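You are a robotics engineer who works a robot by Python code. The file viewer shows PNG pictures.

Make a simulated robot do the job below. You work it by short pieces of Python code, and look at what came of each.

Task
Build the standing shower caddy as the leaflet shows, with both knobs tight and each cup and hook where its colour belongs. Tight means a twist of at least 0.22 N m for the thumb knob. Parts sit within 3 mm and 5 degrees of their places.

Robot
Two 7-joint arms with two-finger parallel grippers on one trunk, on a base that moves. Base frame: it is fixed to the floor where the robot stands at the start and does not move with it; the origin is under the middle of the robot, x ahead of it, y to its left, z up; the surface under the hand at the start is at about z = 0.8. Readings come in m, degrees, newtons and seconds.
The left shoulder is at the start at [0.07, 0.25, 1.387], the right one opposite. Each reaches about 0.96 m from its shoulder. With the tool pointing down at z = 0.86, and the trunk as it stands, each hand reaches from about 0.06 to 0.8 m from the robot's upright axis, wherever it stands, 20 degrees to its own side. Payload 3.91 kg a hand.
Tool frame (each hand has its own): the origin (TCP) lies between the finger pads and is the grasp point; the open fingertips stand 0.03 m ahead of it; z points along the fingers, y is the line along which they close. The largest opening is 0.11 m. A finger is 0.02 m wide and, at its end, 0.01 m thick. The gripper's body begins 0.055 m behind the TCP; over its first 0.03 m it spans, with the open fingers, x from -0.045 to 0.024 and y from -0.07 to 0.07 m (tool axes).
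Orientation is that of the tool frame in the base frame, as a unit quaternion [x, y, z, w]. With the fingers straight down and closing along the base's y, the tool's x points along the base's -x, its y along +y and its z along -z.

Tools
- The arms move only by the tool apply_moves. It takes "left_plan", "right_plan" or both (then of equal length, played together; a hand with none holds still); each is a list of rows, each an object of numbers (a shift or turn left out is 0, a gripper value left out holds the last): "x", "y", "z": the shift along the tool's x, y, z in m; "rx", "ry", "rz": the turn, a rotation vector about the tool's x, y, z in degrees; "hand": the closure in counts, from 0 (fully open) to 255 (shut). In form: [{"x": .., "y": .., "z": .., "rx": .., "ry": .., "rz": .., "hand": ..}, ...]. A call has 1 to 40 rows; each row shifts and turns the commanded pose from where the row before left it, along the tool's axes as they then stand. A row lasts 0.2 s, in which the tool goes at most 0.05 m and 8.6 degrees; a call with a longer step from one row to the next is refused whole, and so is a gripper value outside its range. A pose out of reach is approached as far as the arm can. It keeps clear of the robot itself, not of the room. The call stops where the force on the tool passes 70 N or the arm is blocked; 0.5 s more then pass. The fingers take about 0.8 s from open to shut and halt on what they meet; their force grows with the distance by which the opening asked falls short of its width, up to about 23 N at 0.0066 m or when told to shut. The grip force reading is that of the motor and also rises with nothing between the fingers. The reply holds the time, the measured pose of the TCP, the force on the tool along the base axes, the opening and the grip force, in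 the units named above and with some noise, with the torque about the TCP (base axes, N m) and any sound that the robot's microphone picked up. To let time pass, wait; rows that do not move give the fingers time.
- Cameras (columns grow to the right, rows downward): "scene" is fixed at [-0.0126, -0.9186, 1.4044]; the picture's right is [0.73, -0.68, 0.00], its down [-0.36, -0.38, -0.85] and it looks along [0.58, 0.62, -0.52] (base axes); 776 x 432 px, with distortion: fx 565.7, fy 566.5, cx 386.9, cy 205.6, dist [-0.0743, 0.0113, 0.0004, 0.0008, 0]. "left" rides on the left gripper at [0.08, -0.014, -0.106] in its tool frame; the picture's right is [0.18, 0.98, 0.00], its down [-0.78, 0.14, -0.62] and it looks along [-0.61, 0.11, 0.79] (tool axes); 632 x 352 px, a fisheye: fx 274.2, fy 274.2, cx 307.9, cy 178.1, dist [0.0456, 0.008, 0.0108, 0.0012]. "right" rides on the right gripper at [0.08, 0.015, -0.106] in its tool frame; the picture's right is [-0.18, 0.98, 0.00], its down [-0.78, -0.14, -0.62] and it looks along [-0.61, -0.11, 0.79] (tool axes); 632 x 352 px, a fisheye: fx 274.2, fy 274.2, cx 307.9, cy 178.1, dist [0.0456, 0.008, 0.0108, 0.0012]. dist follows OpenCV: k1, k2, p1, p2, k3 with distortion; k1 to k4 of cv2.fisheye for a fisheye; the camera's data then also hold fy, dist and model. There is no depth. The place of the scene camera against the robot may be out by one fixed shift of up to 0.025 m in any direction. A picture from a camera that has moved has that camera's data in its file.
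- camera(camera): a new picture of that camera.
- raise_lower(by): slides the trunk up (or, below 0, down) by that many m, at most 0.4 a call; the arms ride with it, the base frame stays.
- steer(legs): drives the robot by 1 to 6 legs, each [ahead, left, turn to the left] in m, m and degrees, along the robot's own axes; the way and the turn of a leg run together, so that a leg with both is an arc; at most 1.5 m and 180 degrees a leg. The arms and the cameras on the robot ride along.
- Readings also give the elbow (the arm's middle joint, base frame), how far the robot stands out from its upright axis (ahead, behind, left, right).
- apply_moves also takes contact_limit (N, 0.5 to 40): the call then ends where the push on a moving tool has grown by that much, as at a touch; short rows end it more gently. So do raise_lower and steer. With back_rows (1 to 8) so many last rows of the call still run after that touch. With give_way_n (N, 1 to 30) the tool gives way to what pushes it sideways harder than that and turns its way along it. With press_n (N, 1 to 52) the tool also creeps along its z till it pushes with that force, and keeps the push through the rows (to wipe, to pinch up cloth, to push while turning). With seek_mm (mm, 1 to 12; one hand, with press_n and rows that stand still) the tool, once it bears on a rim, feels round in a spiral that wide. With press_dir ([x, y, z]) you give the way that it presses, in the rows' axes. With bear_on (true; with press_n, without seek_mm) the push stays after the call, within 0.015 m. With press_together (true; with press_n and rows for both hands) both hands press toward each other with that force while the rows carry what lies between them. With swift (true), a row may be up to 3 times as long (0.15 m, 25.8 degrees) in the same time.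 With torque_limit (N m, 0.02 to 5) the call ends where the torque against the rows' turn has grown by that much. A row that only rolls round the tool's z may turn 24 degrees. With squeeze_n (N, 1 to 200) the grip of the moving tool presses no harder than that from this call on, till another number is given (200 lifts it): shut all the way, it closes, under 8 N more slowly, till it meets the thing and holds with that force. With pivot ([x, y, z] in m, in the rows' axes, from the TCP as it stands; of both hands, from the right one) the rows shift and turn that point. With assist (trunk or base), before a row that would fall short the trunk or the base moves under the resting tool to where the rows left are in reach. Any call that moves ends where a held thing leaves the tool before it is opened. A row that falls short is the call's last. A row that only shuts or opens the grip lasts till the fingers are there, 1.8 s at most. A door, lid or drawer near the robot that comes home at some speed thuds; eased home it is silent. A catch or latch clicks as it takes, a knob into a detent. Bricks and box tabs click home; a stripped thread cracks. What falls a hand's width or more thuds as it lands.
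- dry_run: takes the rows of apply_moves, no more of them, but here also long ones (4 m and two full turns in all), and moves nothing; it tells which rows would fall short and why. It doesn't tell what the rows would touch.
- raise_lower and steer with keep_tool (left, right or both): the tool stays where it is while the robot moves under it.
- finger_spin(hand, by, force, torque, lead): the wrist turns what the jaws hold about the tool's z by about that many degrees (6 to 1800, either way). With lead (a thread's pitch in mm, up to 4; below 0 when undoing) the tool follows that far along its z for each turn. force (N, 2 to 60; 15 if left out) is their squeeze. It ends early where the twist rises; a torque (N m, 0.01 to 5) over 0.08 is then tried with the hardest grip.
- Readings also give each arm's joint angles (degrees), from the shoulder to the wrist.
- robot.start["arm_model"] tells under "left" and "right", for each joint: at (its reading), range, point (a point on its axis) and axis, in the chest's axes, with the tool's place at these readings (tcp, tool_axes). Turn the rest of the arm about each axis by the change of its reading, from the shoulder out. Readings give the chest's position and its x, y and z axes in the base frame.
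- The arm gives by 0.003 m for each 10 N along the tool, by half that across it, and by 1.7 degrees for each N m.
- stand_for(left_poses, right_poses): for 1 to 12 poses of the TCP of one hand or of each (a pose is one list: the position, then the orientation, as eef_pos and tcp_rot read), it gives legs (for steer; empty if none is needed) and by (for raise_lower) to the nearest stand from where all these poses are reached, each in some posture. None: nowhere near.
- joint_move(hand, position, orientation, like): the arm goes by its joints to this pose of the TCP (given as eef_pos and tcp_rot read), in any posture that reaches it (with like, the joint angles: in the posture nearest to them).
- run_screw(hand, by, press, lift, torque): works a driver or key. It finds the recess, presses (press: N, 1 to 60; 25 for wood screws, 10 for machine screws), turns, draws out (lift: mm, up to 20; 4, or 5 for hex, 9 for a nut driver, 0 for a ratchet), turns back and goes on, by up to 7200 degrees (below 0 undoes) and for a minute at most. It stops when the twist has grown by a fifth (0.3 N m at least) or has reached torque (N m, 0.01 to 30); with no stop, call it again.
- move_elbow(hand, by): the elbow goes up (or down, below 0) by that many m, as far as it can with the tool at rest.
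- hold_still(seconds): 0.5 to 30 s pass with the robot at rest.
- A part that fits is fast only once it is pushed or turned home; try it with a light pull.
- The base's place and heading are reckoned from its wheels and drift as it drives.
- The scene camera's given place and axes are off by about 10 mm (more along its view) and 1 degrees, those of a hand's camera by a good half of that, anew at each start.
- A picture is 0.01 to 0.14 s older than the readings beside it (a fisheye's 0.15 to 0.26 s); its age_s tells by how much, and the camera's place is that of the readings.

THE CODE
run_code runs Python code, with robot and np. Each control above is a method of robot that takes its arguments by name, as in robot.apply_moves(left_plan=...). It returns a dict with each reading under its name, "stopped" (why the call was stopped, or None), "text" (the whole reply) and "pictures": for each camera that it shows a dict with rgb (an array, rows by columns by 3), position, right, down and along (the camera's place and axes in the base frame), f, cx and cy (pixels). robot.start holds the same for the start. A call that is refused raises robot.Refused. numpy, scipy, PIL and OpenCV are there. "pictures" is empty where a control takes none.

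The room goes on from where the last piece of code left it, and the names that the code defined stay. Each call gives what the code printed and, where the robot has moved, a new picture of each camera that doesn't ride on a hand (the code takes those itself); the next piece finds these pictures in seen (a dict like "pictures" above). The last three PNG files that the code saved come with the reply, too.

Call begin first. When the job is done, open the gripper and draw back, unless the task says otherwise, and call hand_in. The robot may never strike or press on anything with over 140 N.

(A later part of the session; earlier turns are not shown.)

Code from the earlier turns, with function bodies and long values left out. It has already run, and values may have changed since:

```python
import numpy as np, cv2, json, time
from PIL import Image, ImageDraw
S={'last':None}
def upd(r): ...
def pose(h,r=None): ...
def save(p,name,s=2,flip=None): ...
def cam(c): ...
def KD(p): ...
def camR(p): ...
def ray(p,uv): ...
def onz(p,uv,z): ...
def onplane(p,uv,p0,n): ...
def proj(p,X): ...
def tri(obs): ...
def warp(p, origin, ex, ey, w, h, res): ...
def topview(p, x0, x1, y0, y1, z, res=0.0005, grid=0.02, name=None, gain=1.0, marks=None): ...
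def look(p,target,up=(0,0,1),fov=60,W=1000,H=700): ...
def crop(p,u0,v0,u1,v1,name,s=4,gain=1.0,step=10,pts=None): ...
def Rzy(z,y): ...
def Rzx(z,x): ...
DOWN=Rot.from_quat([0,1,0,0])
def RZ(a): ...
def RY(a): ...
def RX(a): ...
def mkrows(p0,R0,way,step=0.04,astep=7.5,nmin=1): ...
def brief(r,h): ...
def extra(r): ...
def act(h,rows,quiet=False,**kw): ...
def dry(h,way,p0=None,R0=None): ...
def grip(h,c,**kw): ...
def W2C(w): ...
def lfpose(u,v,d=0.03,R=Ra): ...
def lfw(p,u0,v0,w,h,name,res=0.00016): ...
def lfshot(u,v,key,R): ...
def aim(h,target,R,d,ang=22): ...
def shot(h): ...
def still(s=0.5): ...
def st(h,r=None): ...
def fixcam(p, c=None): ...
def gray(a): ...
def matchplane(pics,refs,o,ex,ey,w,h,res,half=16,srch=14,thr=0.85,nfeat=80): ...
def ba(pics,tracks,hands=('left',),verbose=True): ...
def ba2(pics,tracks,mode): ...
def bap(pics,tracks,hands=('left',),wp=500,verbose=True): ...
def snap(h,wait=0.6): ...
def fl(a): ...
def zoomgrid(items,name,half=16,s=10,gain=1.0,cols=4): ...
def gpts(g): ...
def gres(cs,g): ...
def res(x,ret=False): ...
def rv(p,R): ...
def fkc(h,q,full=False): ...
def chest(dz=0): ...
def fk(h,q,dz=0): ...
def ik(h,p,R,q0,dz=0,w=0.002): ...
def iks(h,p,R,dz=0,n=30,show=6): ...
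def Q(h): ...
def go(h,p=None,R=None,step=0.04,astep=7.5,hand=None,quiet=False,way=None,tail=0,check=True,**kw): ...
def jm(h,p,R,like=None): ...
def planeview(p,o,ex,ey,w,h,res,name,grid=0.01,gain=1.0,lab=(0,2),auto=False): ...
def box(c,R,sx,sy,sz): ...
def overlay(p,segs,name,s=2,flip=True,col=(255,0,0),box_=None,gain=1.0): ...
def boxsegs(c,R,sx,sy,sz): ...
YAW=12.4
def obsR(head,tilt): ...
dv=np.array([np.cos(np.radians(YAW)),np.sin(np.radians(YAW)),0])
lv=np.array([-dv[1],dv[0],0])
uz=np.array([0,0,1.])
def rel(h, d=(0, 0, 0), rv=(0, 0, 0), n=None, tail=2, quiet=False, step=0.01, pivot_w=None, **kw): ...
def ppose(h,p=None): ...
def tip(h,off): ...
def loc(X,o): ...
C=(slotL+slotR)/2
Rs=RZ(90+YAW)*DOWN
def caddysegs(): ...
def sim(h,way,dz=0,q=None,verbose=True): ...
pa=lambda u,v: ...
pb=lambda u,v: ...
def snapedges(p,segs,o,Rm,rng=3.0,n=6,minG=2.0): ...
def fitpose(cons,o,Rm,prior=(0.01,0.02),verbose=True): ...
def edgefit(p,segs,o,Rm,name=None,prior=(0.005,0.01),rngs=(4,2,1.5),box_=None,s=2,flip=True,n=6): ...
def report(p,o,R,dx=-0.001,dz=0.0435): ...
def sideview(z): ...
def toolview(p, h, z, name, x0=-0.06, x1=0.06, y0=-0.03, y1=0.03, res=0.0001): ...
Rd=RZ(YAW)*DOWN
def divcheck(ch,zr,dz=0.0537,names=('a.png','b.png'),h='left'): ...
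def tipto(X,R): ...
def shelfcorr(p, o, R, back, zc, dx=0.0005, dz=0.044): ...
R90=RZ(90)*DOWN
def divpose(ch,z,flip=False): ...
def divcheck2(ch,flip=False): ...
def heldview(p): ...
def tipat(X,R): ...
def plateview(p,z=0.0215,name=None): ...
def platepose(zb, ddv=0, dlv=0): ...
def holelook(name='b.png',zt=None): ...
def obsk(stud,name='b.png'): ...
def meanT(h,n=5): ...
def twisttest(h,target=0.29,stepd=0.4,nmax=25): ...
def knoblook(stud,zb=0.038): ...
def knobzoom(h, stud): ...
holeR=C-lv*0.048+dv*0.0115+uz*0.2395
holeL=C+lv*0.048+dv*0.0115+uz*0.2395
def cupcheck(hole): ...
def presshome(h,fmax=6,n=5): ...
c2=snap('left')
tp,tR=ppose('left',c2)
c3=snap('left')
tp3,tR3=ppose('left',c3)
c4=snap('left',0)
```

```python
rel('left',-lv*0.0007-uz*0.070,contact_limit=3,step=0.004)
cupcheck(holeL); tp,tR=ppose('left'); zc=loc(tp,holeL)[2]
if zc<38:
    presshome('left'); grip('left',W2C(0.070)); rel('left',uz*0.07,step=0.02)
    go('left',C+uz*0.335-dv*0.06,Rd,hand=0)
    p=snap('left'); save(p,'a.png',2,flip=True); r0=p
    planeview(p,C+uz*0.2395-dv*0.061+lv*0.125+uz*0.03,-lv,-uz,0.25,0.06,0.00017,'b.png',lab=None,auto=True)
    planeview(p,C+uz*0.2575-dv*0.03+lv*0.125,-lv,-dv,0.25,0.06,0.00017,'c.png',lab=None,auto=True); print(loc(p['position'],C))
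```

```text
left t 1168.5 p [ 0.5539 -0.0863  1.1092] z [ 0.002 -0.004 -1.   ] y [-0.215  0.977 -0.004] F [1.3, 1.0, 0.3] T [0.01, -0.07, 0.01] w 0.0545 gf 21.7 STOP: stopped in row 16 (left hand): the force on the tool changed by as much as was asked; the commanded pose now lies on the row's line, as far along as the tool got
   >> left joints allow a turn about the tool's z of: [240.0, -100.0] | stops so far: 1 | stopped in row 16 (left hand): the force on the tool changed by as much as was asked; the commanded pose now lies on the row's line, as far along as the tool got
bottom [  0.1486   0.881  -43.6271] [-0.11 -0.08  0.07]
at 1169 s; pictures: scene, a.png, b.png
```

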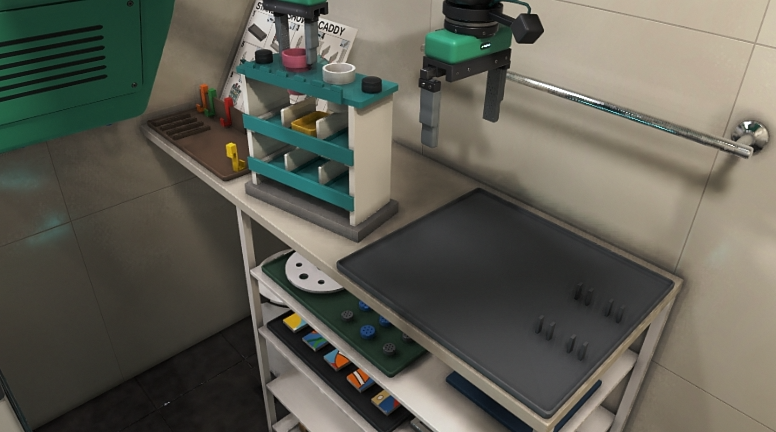

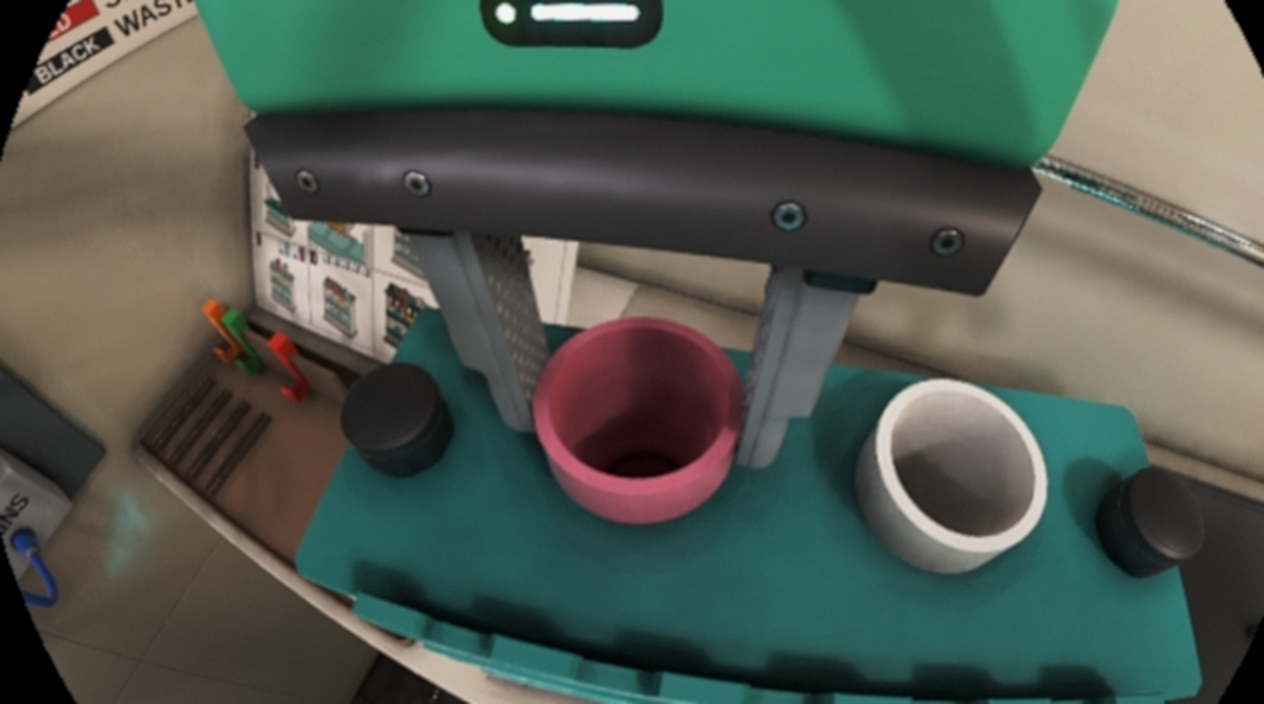

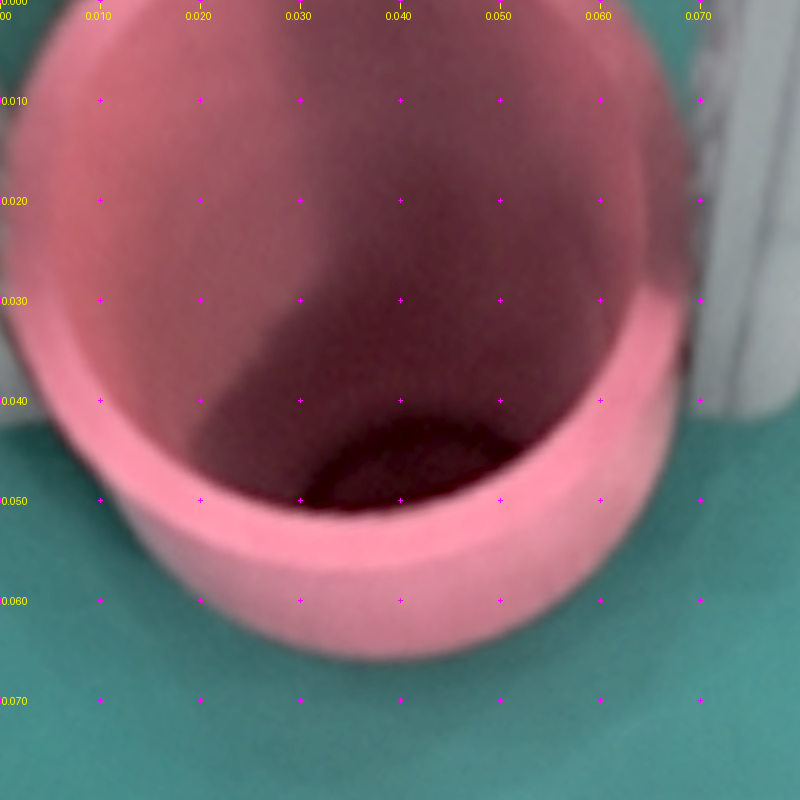

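```python
T,F=meanT('left'); print(F@np.c_[dv,lv,uz],T)
rel('left',dv*0.0007,quiet=True)
rel('left',-uz*0.015,contact_limit=4,step=0.002)
cupcheck(holeL); T,F=meanT('left'); print(F@np.c_[dv,lv,uz],T)
```

```text
[ 1.5268  2.1012 -0.48  ] [ 0.086 -0.04  -0.014]
left t 1173.2 p [ 0.5555 -0.0865  1.0998] z [ 0.  0. -1.] y [-0.217  0.976  0.   ] F [0.7, 1.9, 0.3] T [0.1, -0.06, 0.04] w 0.0545 gf 21.5 STOP: stopped in row 7 (left hand): the force on the tool changed by as much as was asked; the commanded pose now lies on the row's line, as far along as the tool got
   >> left joints allow a turn about the tool's z of: [240.0, -100.0] | stops so far: 1 | stopped in row 7 (left hand): the force on the tool changed by as much as was asked; the commanded pose now lies on the row's line, as far along as the tool got
bottom [  0.4651  -0.0258 -53.2055] [-0.15 -0.11  0.09]
[1.9879 1.5902 0.06  ] [ 0.112 -0.036 -0.022]
at 1175 s; pictures: scene, a.png, b.png
```

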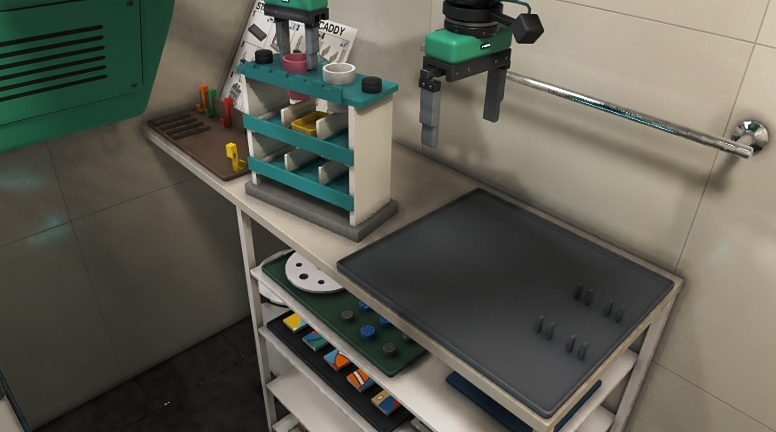

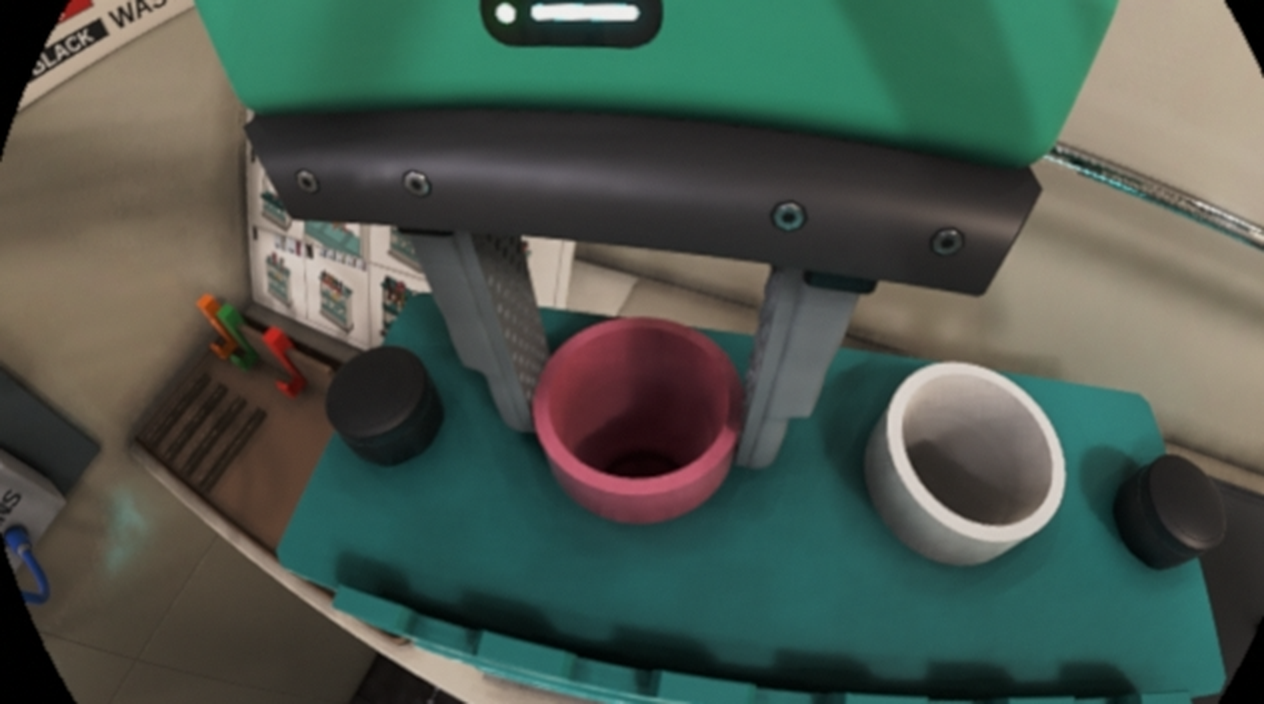

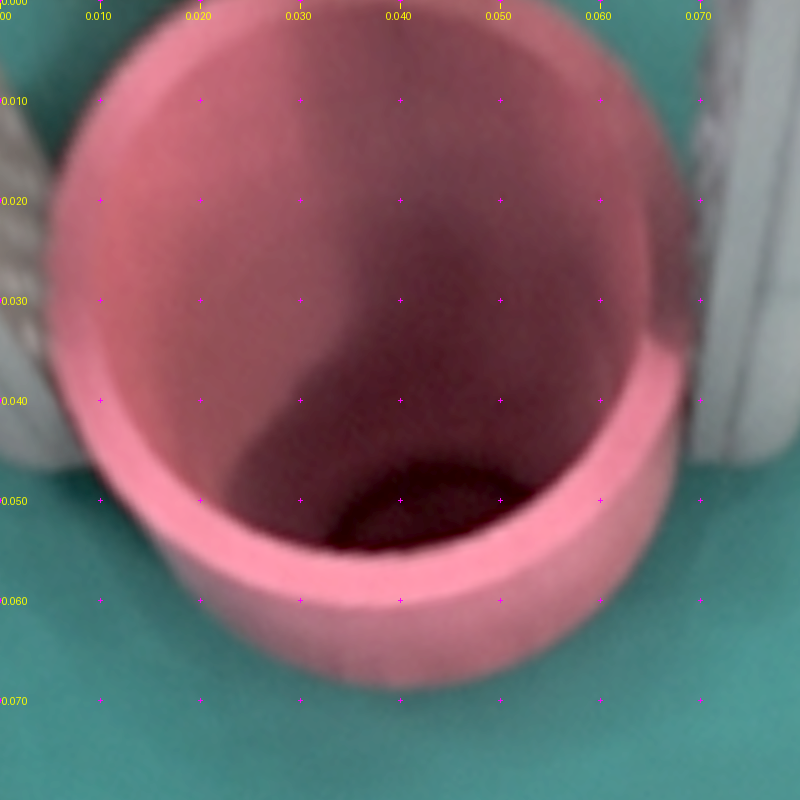

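```python
rel('left',dv*0.0005+lv*0.0005,quiet=True)
presshome('left'); grip('left',W2C(0.070)); rel('left',uz*0.07,step=0.02)
go('left',C+uz*0.335-dv*0.05,Rd,hand=0)
p=snap('left'); save(p,'a.png',2,flip=True); r0=p; print(loc(p['position'],C))
planeview(p,C+uz*0.2395-dv*0.061+lv*0.125+uz*0.035,-lv,-uz,0.25,0.06,0.00017,'b.png',lab=None,auto=True)
planeview(p,C+uz*0.2575-dv*0.03+lv*0.125,-lv,-dv,0.25,0.06,0.00017,'c.png',lab=None,auto=True)
```

```text
0 [ 11.6  48.5 274.7] [-0.   0.8  2.3] []
1 [ 11.6  48.5 274.5] [ 0.2 -0.3  5. ] []
2 [ 11.6  48.5 274.6] [ 0.2 -0.2  6.8] []
left t 1181.0 p [ 0.5548 -0.0864  1.0994] z [-0.002 -0.004 -1.   ] y [-0.217  0.976 -0.004] F [0.7, 0.1, -0.5] T [-0.01, 0.02, 0.03] w 0.0696 gf 0.1 STOP: None
   >> left joints allow a turn about the tool's z of: [240.0, -100.0] | stops so far: 1
left t 1182.3 p [ 0.5555 -0.0862  1.169 ] z [-0.002 -0.004 -1.   ] y [-0.217  0.976 -0.004] F [0.1, 0.3, -0.7] T [-0.02, -0.02, 0.01] w 0.0696 gf 0.0 STOP: None
   >> left joints allow a turn about the tool's z of: [240.0, -100.0] | stops so far: 1
left t 1183.7 p [ 0.5044 -0.1477  1.1602] z [ 0.    -0.002 -1.   ] y [-0.217  0.976 -0.002] F [0.6, -0.7, -0.3] T [0.02, 0.02, -0.01] w 0.1095 gf 0.1 STOP: None
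   >> left joints allow a turn about the tool's z of: [250.0, -90.0] | stops so far: 1
[-128.185   -18.4993  442.2881]
at 1184 s; pictures: scene, a.png, b.png, c.png
```

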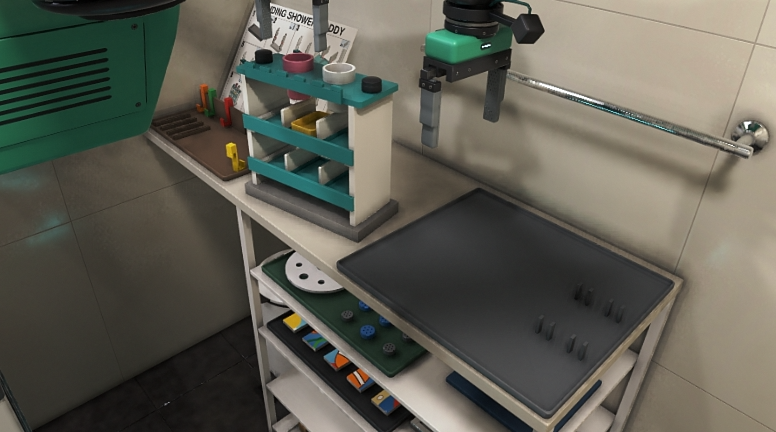

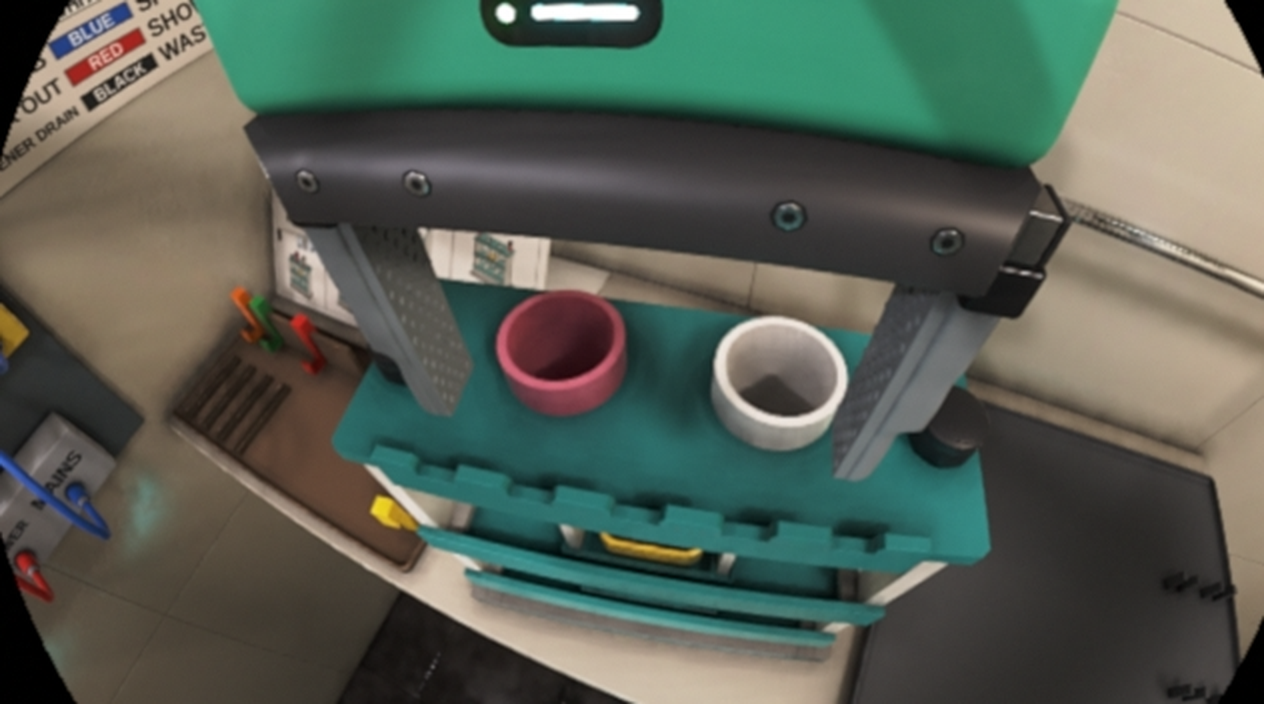

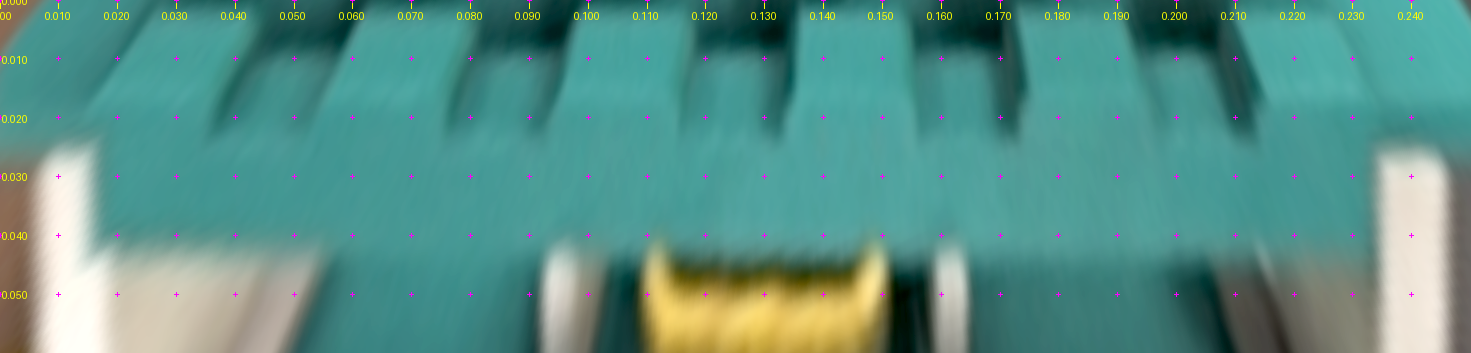

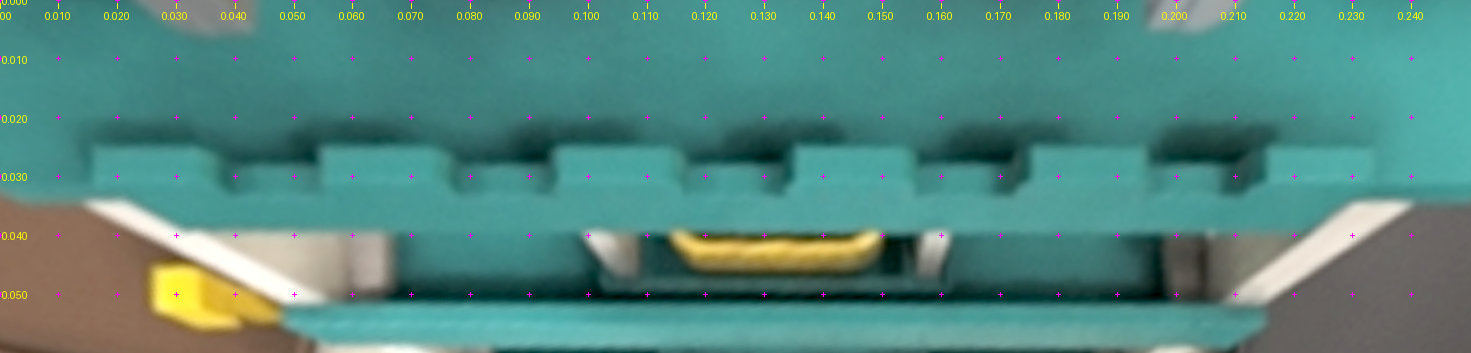

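```python
Rh=RX(35)*R90
wv=[(np.array([0.50,0.10,1.17]),RZ(30)*DOWN),(np.array([0.55,0.25,1.10]),R90),(np.array([0.59,0.27,0.95]),RX(20)*R90),(np.array([0.585,0.262,0.895]),Rh)]
q=sim('left',wv); print(fk('left',q)[2][5])
go('left',way=wv[:3]); go('left',*wv[3],contact_limit=3,tail=2); st('left')
h1=snap('left'); save(h1,'a.png',2,flip=True); print(h1['position'])
planeview(h1,[0.555,0.290,0.89],[1,0,0],[0,0,-1],0.07,0.095,0.0001,'b.png',lab=(0,2),auto=True)
```

```text
q [ 80.  80. -83. 113.  87. -88.  64.] err 0.0 elbow [0.181 0.288 1.374]
  q [ 74.  78. -86.  87.  87. -79.  99.] err 0.0 elbow [0.188 0.285 1.362]
  q [ 65.  64. -94.  73.  65. -67. 110.] err 0.0 elbow [0.267 0.247 1.305]
  q [  61.   57. -100.   71.   49.  -69.  125.] err 0.0 elbow [0.296 0.221 1.272]
  max elbow y 0.289
[0.5849 0.153  1.0506]
left t 1188.7 p [0.5922 0.2725 0.9483] z [-0.002  0.341 -0.94 ] y [-1.    -0.002  0.001] F [0.9, 0.1, 0.6] T [0.03, -0.01, 0.0] w 0.1095 gf 0.1 STOP: None
   >> left joints allow a turn about the tool's z of: [280.0, -60.0] | stops so far: 1
left t 1191.5 p [0.585  0.2624 0.8976] z [ 0.004  0.573 -0.819] y [-1.    -0.    -0.004] F [-0.3, 0.1, 0.8] T [0.01, 0.0, 0.01] w 0.1095 gf 0.0 STOP: None
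   >> left joints allow a turn about the tool's z of: [310.0, -50.0] | stops so far: 1
  elbow [0.294, 0.2258, 1.276] out [0.633, 0.29, 0.651, 0.567] q [61.9, 57.7, -100.0, 72.5, 48.8, -69.6, 125.8]
[0.6023 0.1367 0.9389]
at 1192 s; pictures: scene, a.png, b.png
```

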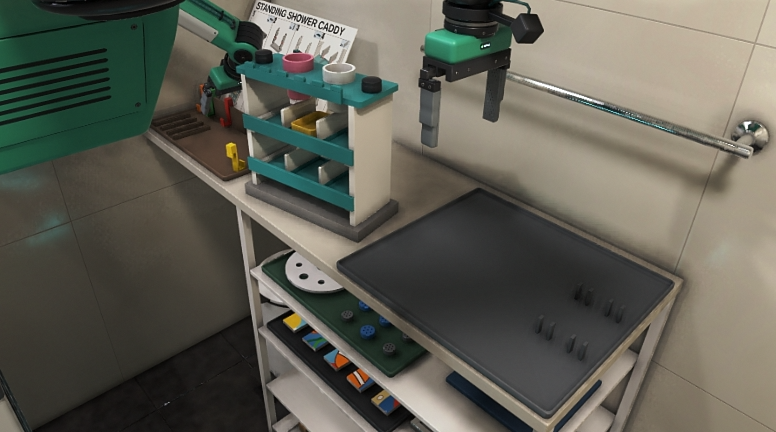

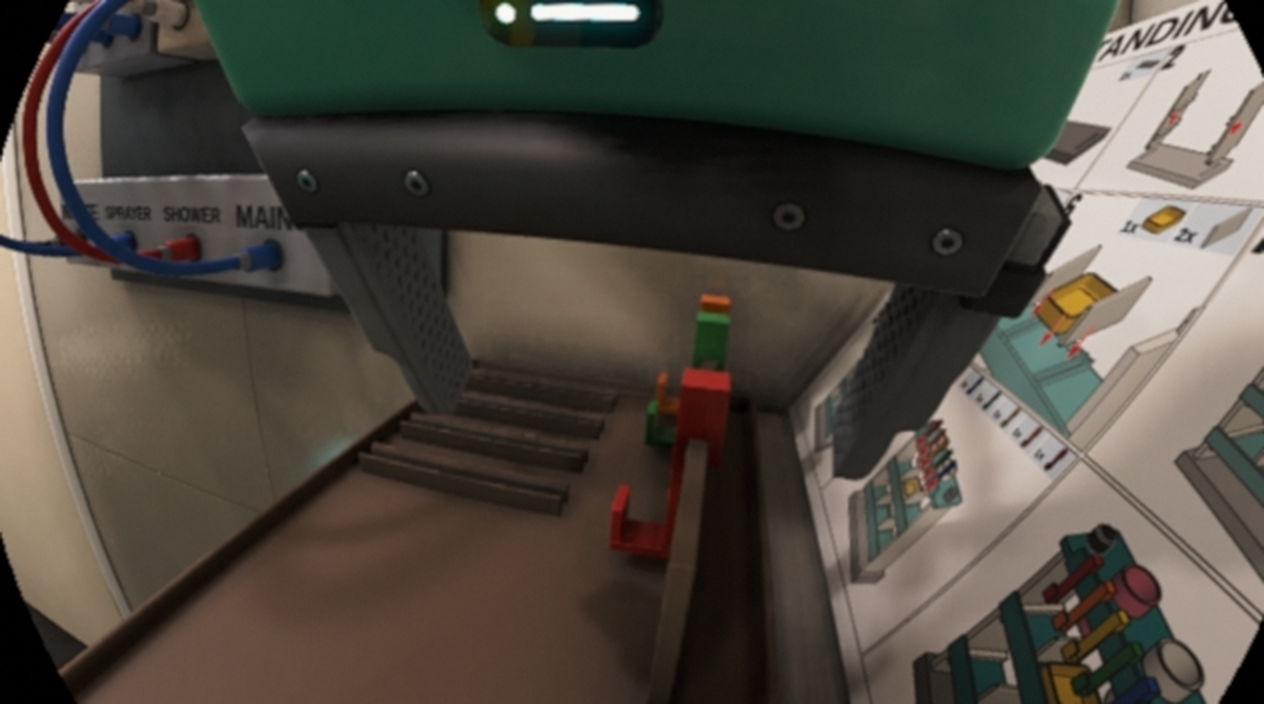

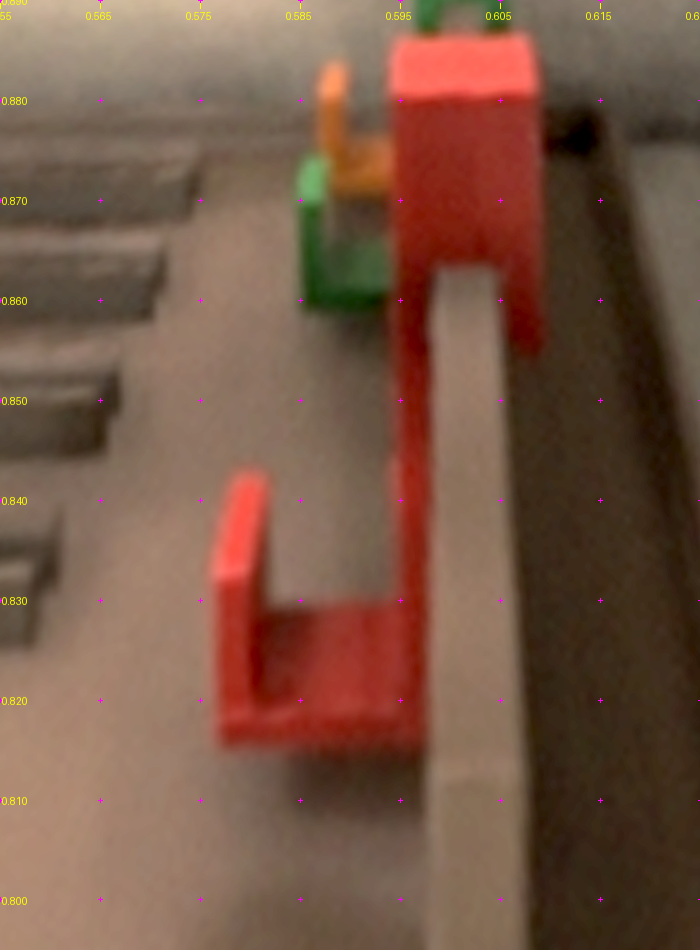

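```python
def notch(k): return C-dv*0.058+lv*(0.08-0.04*k)+uz*0.250   # notch floor, k=0 (left) .. 4
Rm=RZ(YAW-90)*DOWN
for k in range(5):
    for nm,R in (('Rs',Rs),('Rs20',RZ(YAW)*RX(20)*R90),('Rm',Rm)):
        P=notch(k)+uz*0.027
        out=[]
        for q0 in ([90,45,-100,110,85,-80,165],[60,40,-65,110,65,-100,165],[110,45,-125,110,95,-65,165]):
            q0=np.array(q0,float); 
            if nm=='Rm': q0[6]=-10
            q,e=ik('left',P,R,q0); out.append((int(q[6]),round(e,2),fk('left',q)[2][3].round(2).tolist()))
        print(k,nm,out)
```

```text
0 Rs [(164, np.float64(0.0), [0.3, 0.24, 1.37]), (160, np.float64(0.0), [0.27, 0.23, 1.27]), (166, np.float64(0.0), [0.32, 0.22, 1.46])]
0 Rs20 [(170, np.float64(0.0), [0.34, 0.2, 1.33]), (166, np.float64(0.0), [0.32, 0.19, 1.26]), (170, np.float64(0.01), [0.34, 0.2, 1.33])]
0 Rm [(-15, np.float64(0.0), [0.3, 0.24, 1.37]), (-19, np.float64(0.0), [0.27, 0.23, 1.27]), (-13, np.float64(0.0), [0.32, 0.22, 1.46])]
1 Rs [(169, np.float64(0.0), [0.33, 0.22, 1.37]), (164, np.float64(0.0), [0.3, 0.21, 1.25]), (170, np.float64(0.0), [0.35, 0.2, 1.43])]
1 Rs20 [(170, np.float64(0.11), [0.36, 0.17, 1.26]), (170, np.float64(0.11), [0.36, 0.17, 1.26]), (170, np.float64(1.95), [0.41, 0.07, 1.55])]
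1 Rm [(-10, np.float64(0.0), [0.33, 0.22, 1.37]), (-15, np.float64(0.0), [0.3, 0.21, 1.25]), (-8, np.float64(0.0), [0.35, 0.19, 1.46])]
2 Rs [(170, np.float64(0.0), [0.34, 0.19, 1.29]), (168, np.float64(0.0), [0.33, 0.18, 1.23]), (170, np.float64(0.78), [0.4, 0.1, 1.55])]
2 Rs20 [(170, np.float64(1.36), [0.38, 0.14, 1.25]), (170, np.float64(1.36), [0.38, 0.14, 1.25]), (170, np.float64(2.13), [0.43, 0.02, 1.56])]
2 Rm [(-6, np.float64(0.0), [0.36, 0.19, 1.37]), (-11, np.float64(0.0), [0.33, 0.18, 1.24]), (-4, np.float64(0.0), [0.38, 0.16, 1.46])]
3 Rs [(170, np.float64(0.0), [0.36, 0.14, 1.22]), (170, np.float64(0.0), [0.36, 0.14, 1.22]), (170, np.float64(1.1), [0.42, 0.05, 1.56])]
3 Rs20 [(170, np.float64(2.39), [0.4, 0.11, 1.25]), (170, np.float64(2.39), [0.4, 0.11, 1.25]), (170, np.float64(1.98), [0.44, -0.03, 1.57])]
3 Rm [(-2, np.float64(0.0), [0.39, 0.16, 1.37]), (-8, np.float64(0.0), [0.36, 0.15, 1.22]), (-1, np.float64(0.0), [0.41, 0.13, 1.46])]
4 Rs [(170, np.float64(0.0), [0.37, 0.1, 1.18]), (170, np.float64(0.0), [0.37, 0.1, 1.18]), (170, np.float64(1.09), [0.43, -0.0, 1.57])]
4 Rs20 [(170, np.float64(3.17), [0.42, 0.07, 1.24]), (170, np.float64(3.17), [0.42, 0.07, 1.24]), (170, np.float64(1.57), [0.44, -0.08, 1.57])]
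4 Rm [(0, np.float64(0.0), [0.42, 0.12, 1.36]), (-6, np.float64(0.0), [0.38, 0.11, 1.22]), (1, np.float64(0.0), [0.43, 0.09, 1.46])]
at 1192 s; pictures: none, as the robot has not moved
```

```python
Rn=RZ(-89.4)*DOWN
wv=[(np.array([0.58,0.27,0.96]),RX(15)*R90),(np.array([0.56,0.27,1.0]),R90),(np.array([0.56,0.27,1.0]),DOWN),(np.array([0.59,0.285,0.99]),Rn),(np.array([0.6015,0.298,0.94]),Rn)]
sim('left',wv+[(np.array([0.6015,0.298,0.89]),Rn)])
go('left',way=wv,hand=W2C(0.032)); st('left')
h2=snap('left'); save(h2,'a.png',2,flip=True); print(ppose('left',h2)[0],h2['position'])
ims=[np.array(planeview(p,[0.63,0.33,0.879],[0,-1,0],[-1,0,0],0.06,0.06,0.0001,None,lab=(1,0),auto=True)) for p in (h1,h2)]
Image.fromarray(np.hstack(ims)).save('b.png')
```

```text
q [ 65.  66. -93.  75.  71. -66. 107.] err 0.0 elbow [0.252 0.256 1.313]
  q [ 66.  73. -88.  76.  88. -68.  94.] err 0.0 elbow [0.217 0.273 1.331]
  q [ 66.  73. -89.  76.  88. -68.   4.] err 0.0 elbow [0.218 0.273 1.332]
  q [ 66.  68. -88.  67.  90. -68. -90.] err 0.0 elbow [0.248 0.259 1.32 ]
  q [ 62.  62. -88.  56.  92. -64. -96.] err 0.0 elbow [0.274 0.24  1.293]
  q [ 58.  57. -88.  48.  94. -60. -99.] err 0.0 elbow [0.289 0.222 1.265]
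  max elbow y 0.273
left t 1199.5 p [0.6004 0.2964 0.9398] z [-0.004  0.001 -1.   ] y [ 1.     0.007 -0.004] F [-0.2, 0.5, -0.4] T [0.02, -0.02, 0.01] w 0.0315 gf 0.1 STOP: None
   >> left joints allow a turn about the tool's z of: [70.0, -260.0] | stops so far: 1
  elbow [0.2627, 0.2436, 1.2981] out [0.636, 0.29, 0.758, 0.567] q [61.7, 62.9, -87.6, 58.0, 91.2, -63.8, -94.9]
[0.6007 0.2964 0.9401] [0.5818 0.3742 1.0469]
at 1200 s; pictures: scene, a.png, b.png
```

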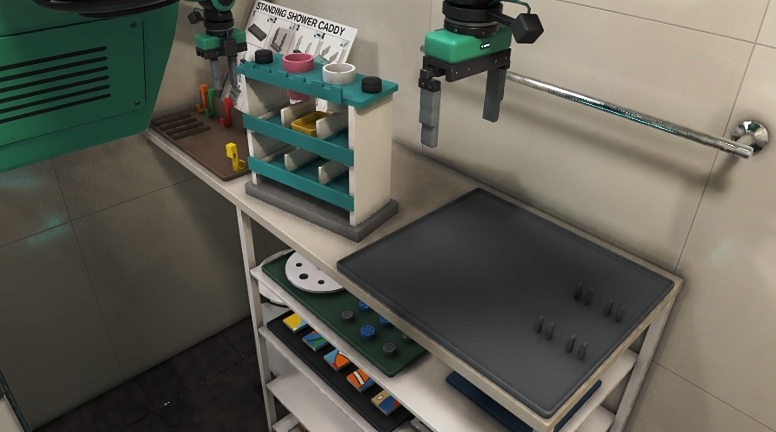

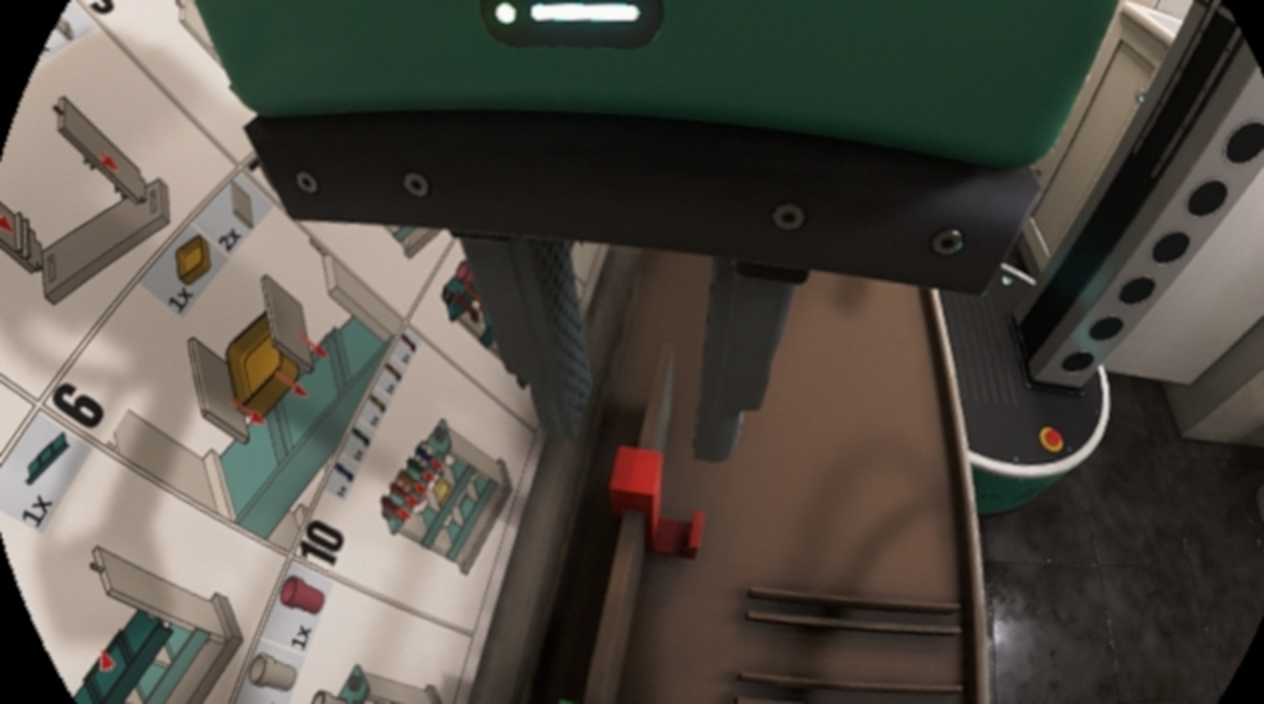

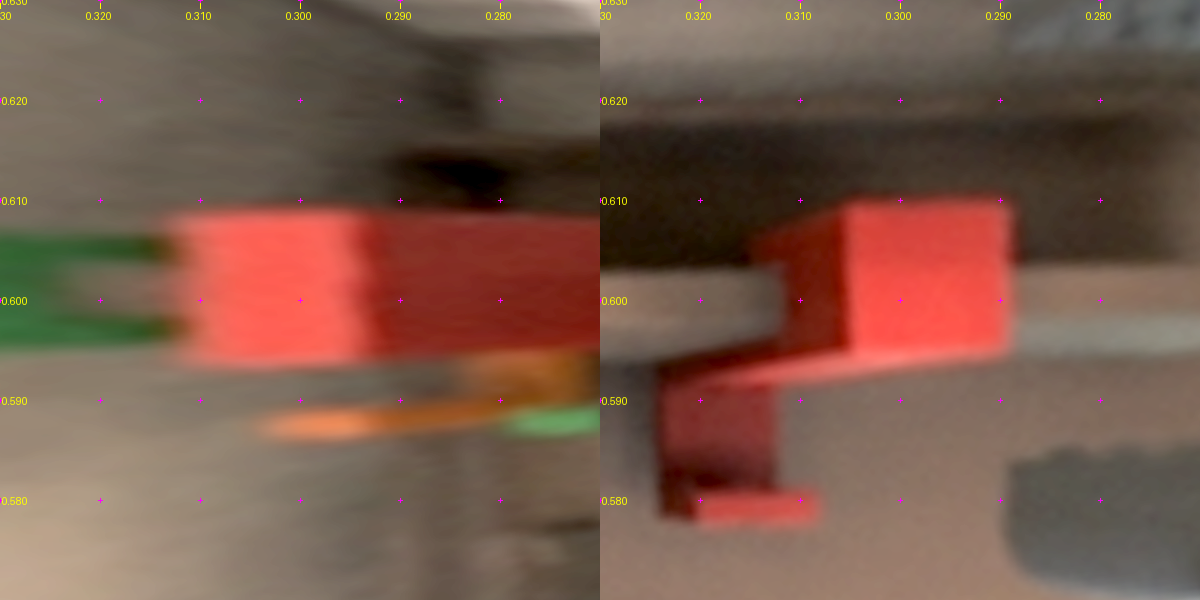

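```python
rel('left',[0.0015,0.0014,-0.0494],contact_limit=3,step=0.005)
h3=snap('left'); tp,tR=ppose('left',h3); print(tp)
def headview(p,z=0.010,name=None): return np.array(toolview(p,'left',z,name,x0=-0.02,x1=0.04,y0=-0.025,y1=0.025,res=0.00008))
im=headview(h3,tp[2]-0.8807); Image.fromarray(im).save('b.png'); save(h3,'a.png',2,flip=True)
```

```text
left t 1202.7 p [0.6029 0.298  0.8917] z [-0.003 -0.    -1.   ] y [ 1.     0.007 -0.003] F [0.1, 0.6, 0.0] T [0.02, 0.02, 0.04] w 0.0315 gf 0.1 STOP: None
   >> left joints allow a turn about the tool's z of: [70.0, -270.0] | stops so far: 1
[0.6043 0.2971 0.8909]
at 1203 s; pictures: scene, b.png, a.png
```

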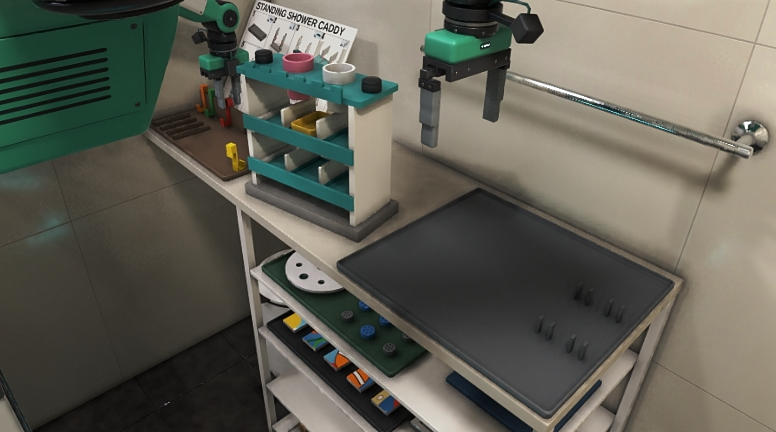

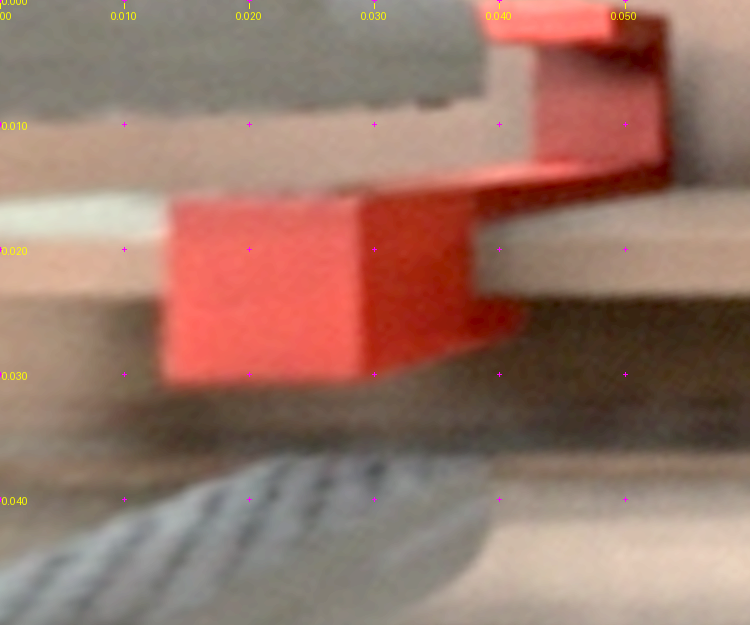

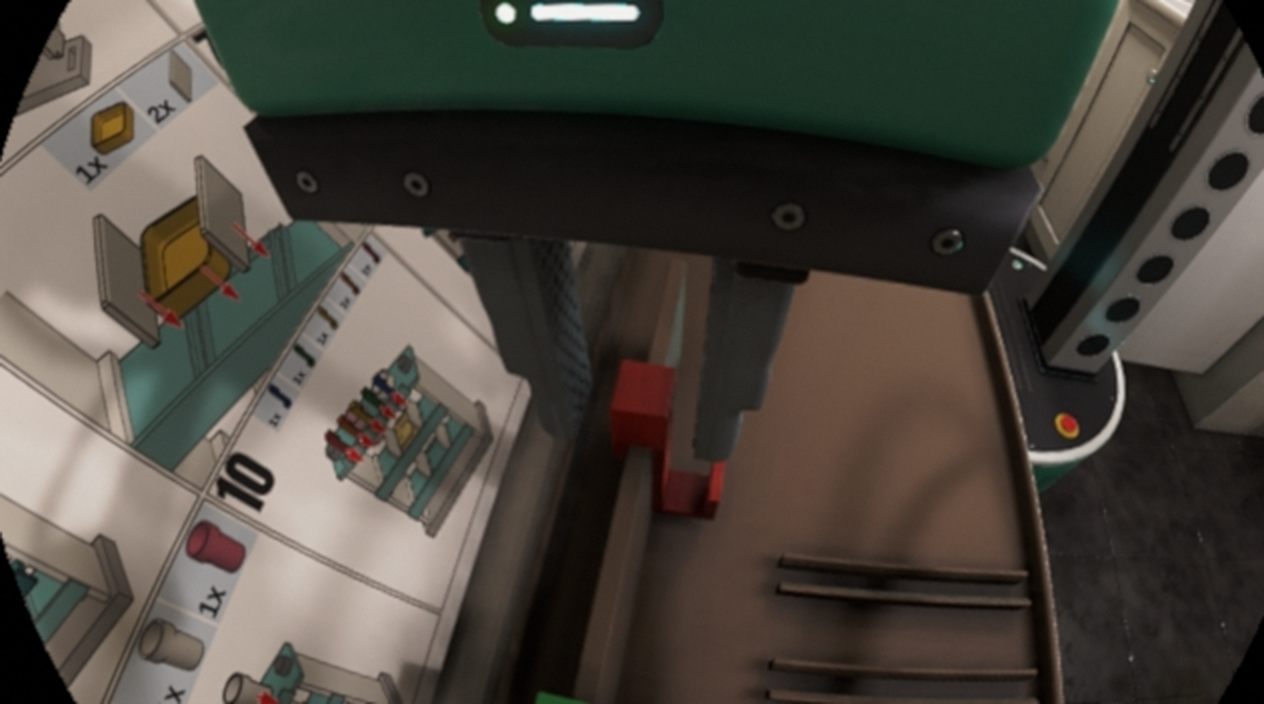

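```python
rel('left',tR.apply([0.0008,-0.0015,0]),quiet=True)
grip('left',255)
h4=snap('left'); tp4,tR4=ppose('left',h4); print(tp4); zt=tp4[2]-0.8807
rel('left',uz*0.025,contact_limit=4,step=0.005)
rel('left',[-0.03,0,0.06],step=0.03)
wv=[(np.array([0.50,0.20,1.19]),Rn),(notch(0)+uz*0.115-dv*0.01,Rm)]
sim('left',wv); go('left',way=wv,step=0.03); st('left')
go('left',notch(0)+uz*0.055-dv*0.004,Rm,contact_limit=3,tail=2)
h5=snap('left'); save(h5,'a.png',2,flip=True)
Image.fromarray(np.hstack([headview(h4,zt),headview(h5,zt)])).save('b.png')
tp,tR=ppose('left',h5); print(zt,loc(tp,notch(0)))
planeview(h5,notch(0)+uz*0.008+dv*0.025+lv*0.035,-lv,-dv,0.11,0.05,0.00008,'c.png',lab=None,auto=True)
```

```text
left t 1205.0 p [0.6036 0.3    0.8919] z [-0.003 -0.    -1.   ] y [ 1.     0.007 -0.003] F [-0.6, 0.1, 1.8] T [-0.01, -0.02, 0.01] w 0.0141 gf 23.0 STOP: None
   >> left joints allow a turn about the tool's z of: [70.0, -270.0] | stops so far: 1
[0.6031 0.2978 0.8908]
left t 1207.5 p [0.6024 0.2993 0.9166] z [-0.003 -0.    -1.   ] y [ 1.     0.007 -0.003] F [0.6, 0.5, -0.7] T [-0.03, 0.01, 0.01] w 0.0141 gf 23.4 STOP: None
   >> left joints allow a turn about the tool's z of: [70.0, -270.0] | stops so far: 1
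left t 1209.0 p [0.5714 0.2985 0.9763] z [-0.003 -0.    -1.   ] y [ 1.     0.007 -0.003] F [0.7, -0.2, 0.2] T [-0.03, 0.0, 0.0] w 0.0141 gf 22.9 STOP: None
   >> left joints allow a turn about the tool's z of: [80.0, -260.0] | stops so far: 1
  q [ 78.  85. -79. 103.  89. -90. -71.] err 0.0 elbow [0.142 0.295 1.381]
  q [ 80.  63. -79. 127.  87. -94. -15.] err 0.0 elbow [0.284 0.247 1.356]
  max elbow y 0.295
left t 1213.7 p [ 0.4706 -0.073   1.187 ] z [-0.002  0.007 -1.   ] y [ 0.976  0.216 -0.001] F [0.6, 0.2, -0.2] T [0.0, -0.01, -0.01] w 0.0141 gf 23.1 STOP: None
   >> left joints allow a turn about the tool's z of: [150.0, -180.0] | stops so far: 1
  elbow [0.2831, 0.2463, 1.3608] out [0.571, 0.29, 0.673, 0.568] q [81.4, 63.8, -81.6, 127.6, 87.1, -93.1, -14.2]
left t 1216.6 p [ 0.4774 -0.0715  1.1309] z [ 0.003 -0.003 -1.   ] y [0.977 0.214 0.003] F [-0.5, -0.4, -0.6] T [0.01, -0.01, 0.01] w 0.0141 gf 23.4 STOP: None
   >> left joints allow a turn about the tool's z of: [150.0, -190.0] | stops so far: 1
0.01013060921874076 [-3.0373  0.4881 55.5002]
at 1217 s; pictures: scene, a.png, b.png, c.png
```

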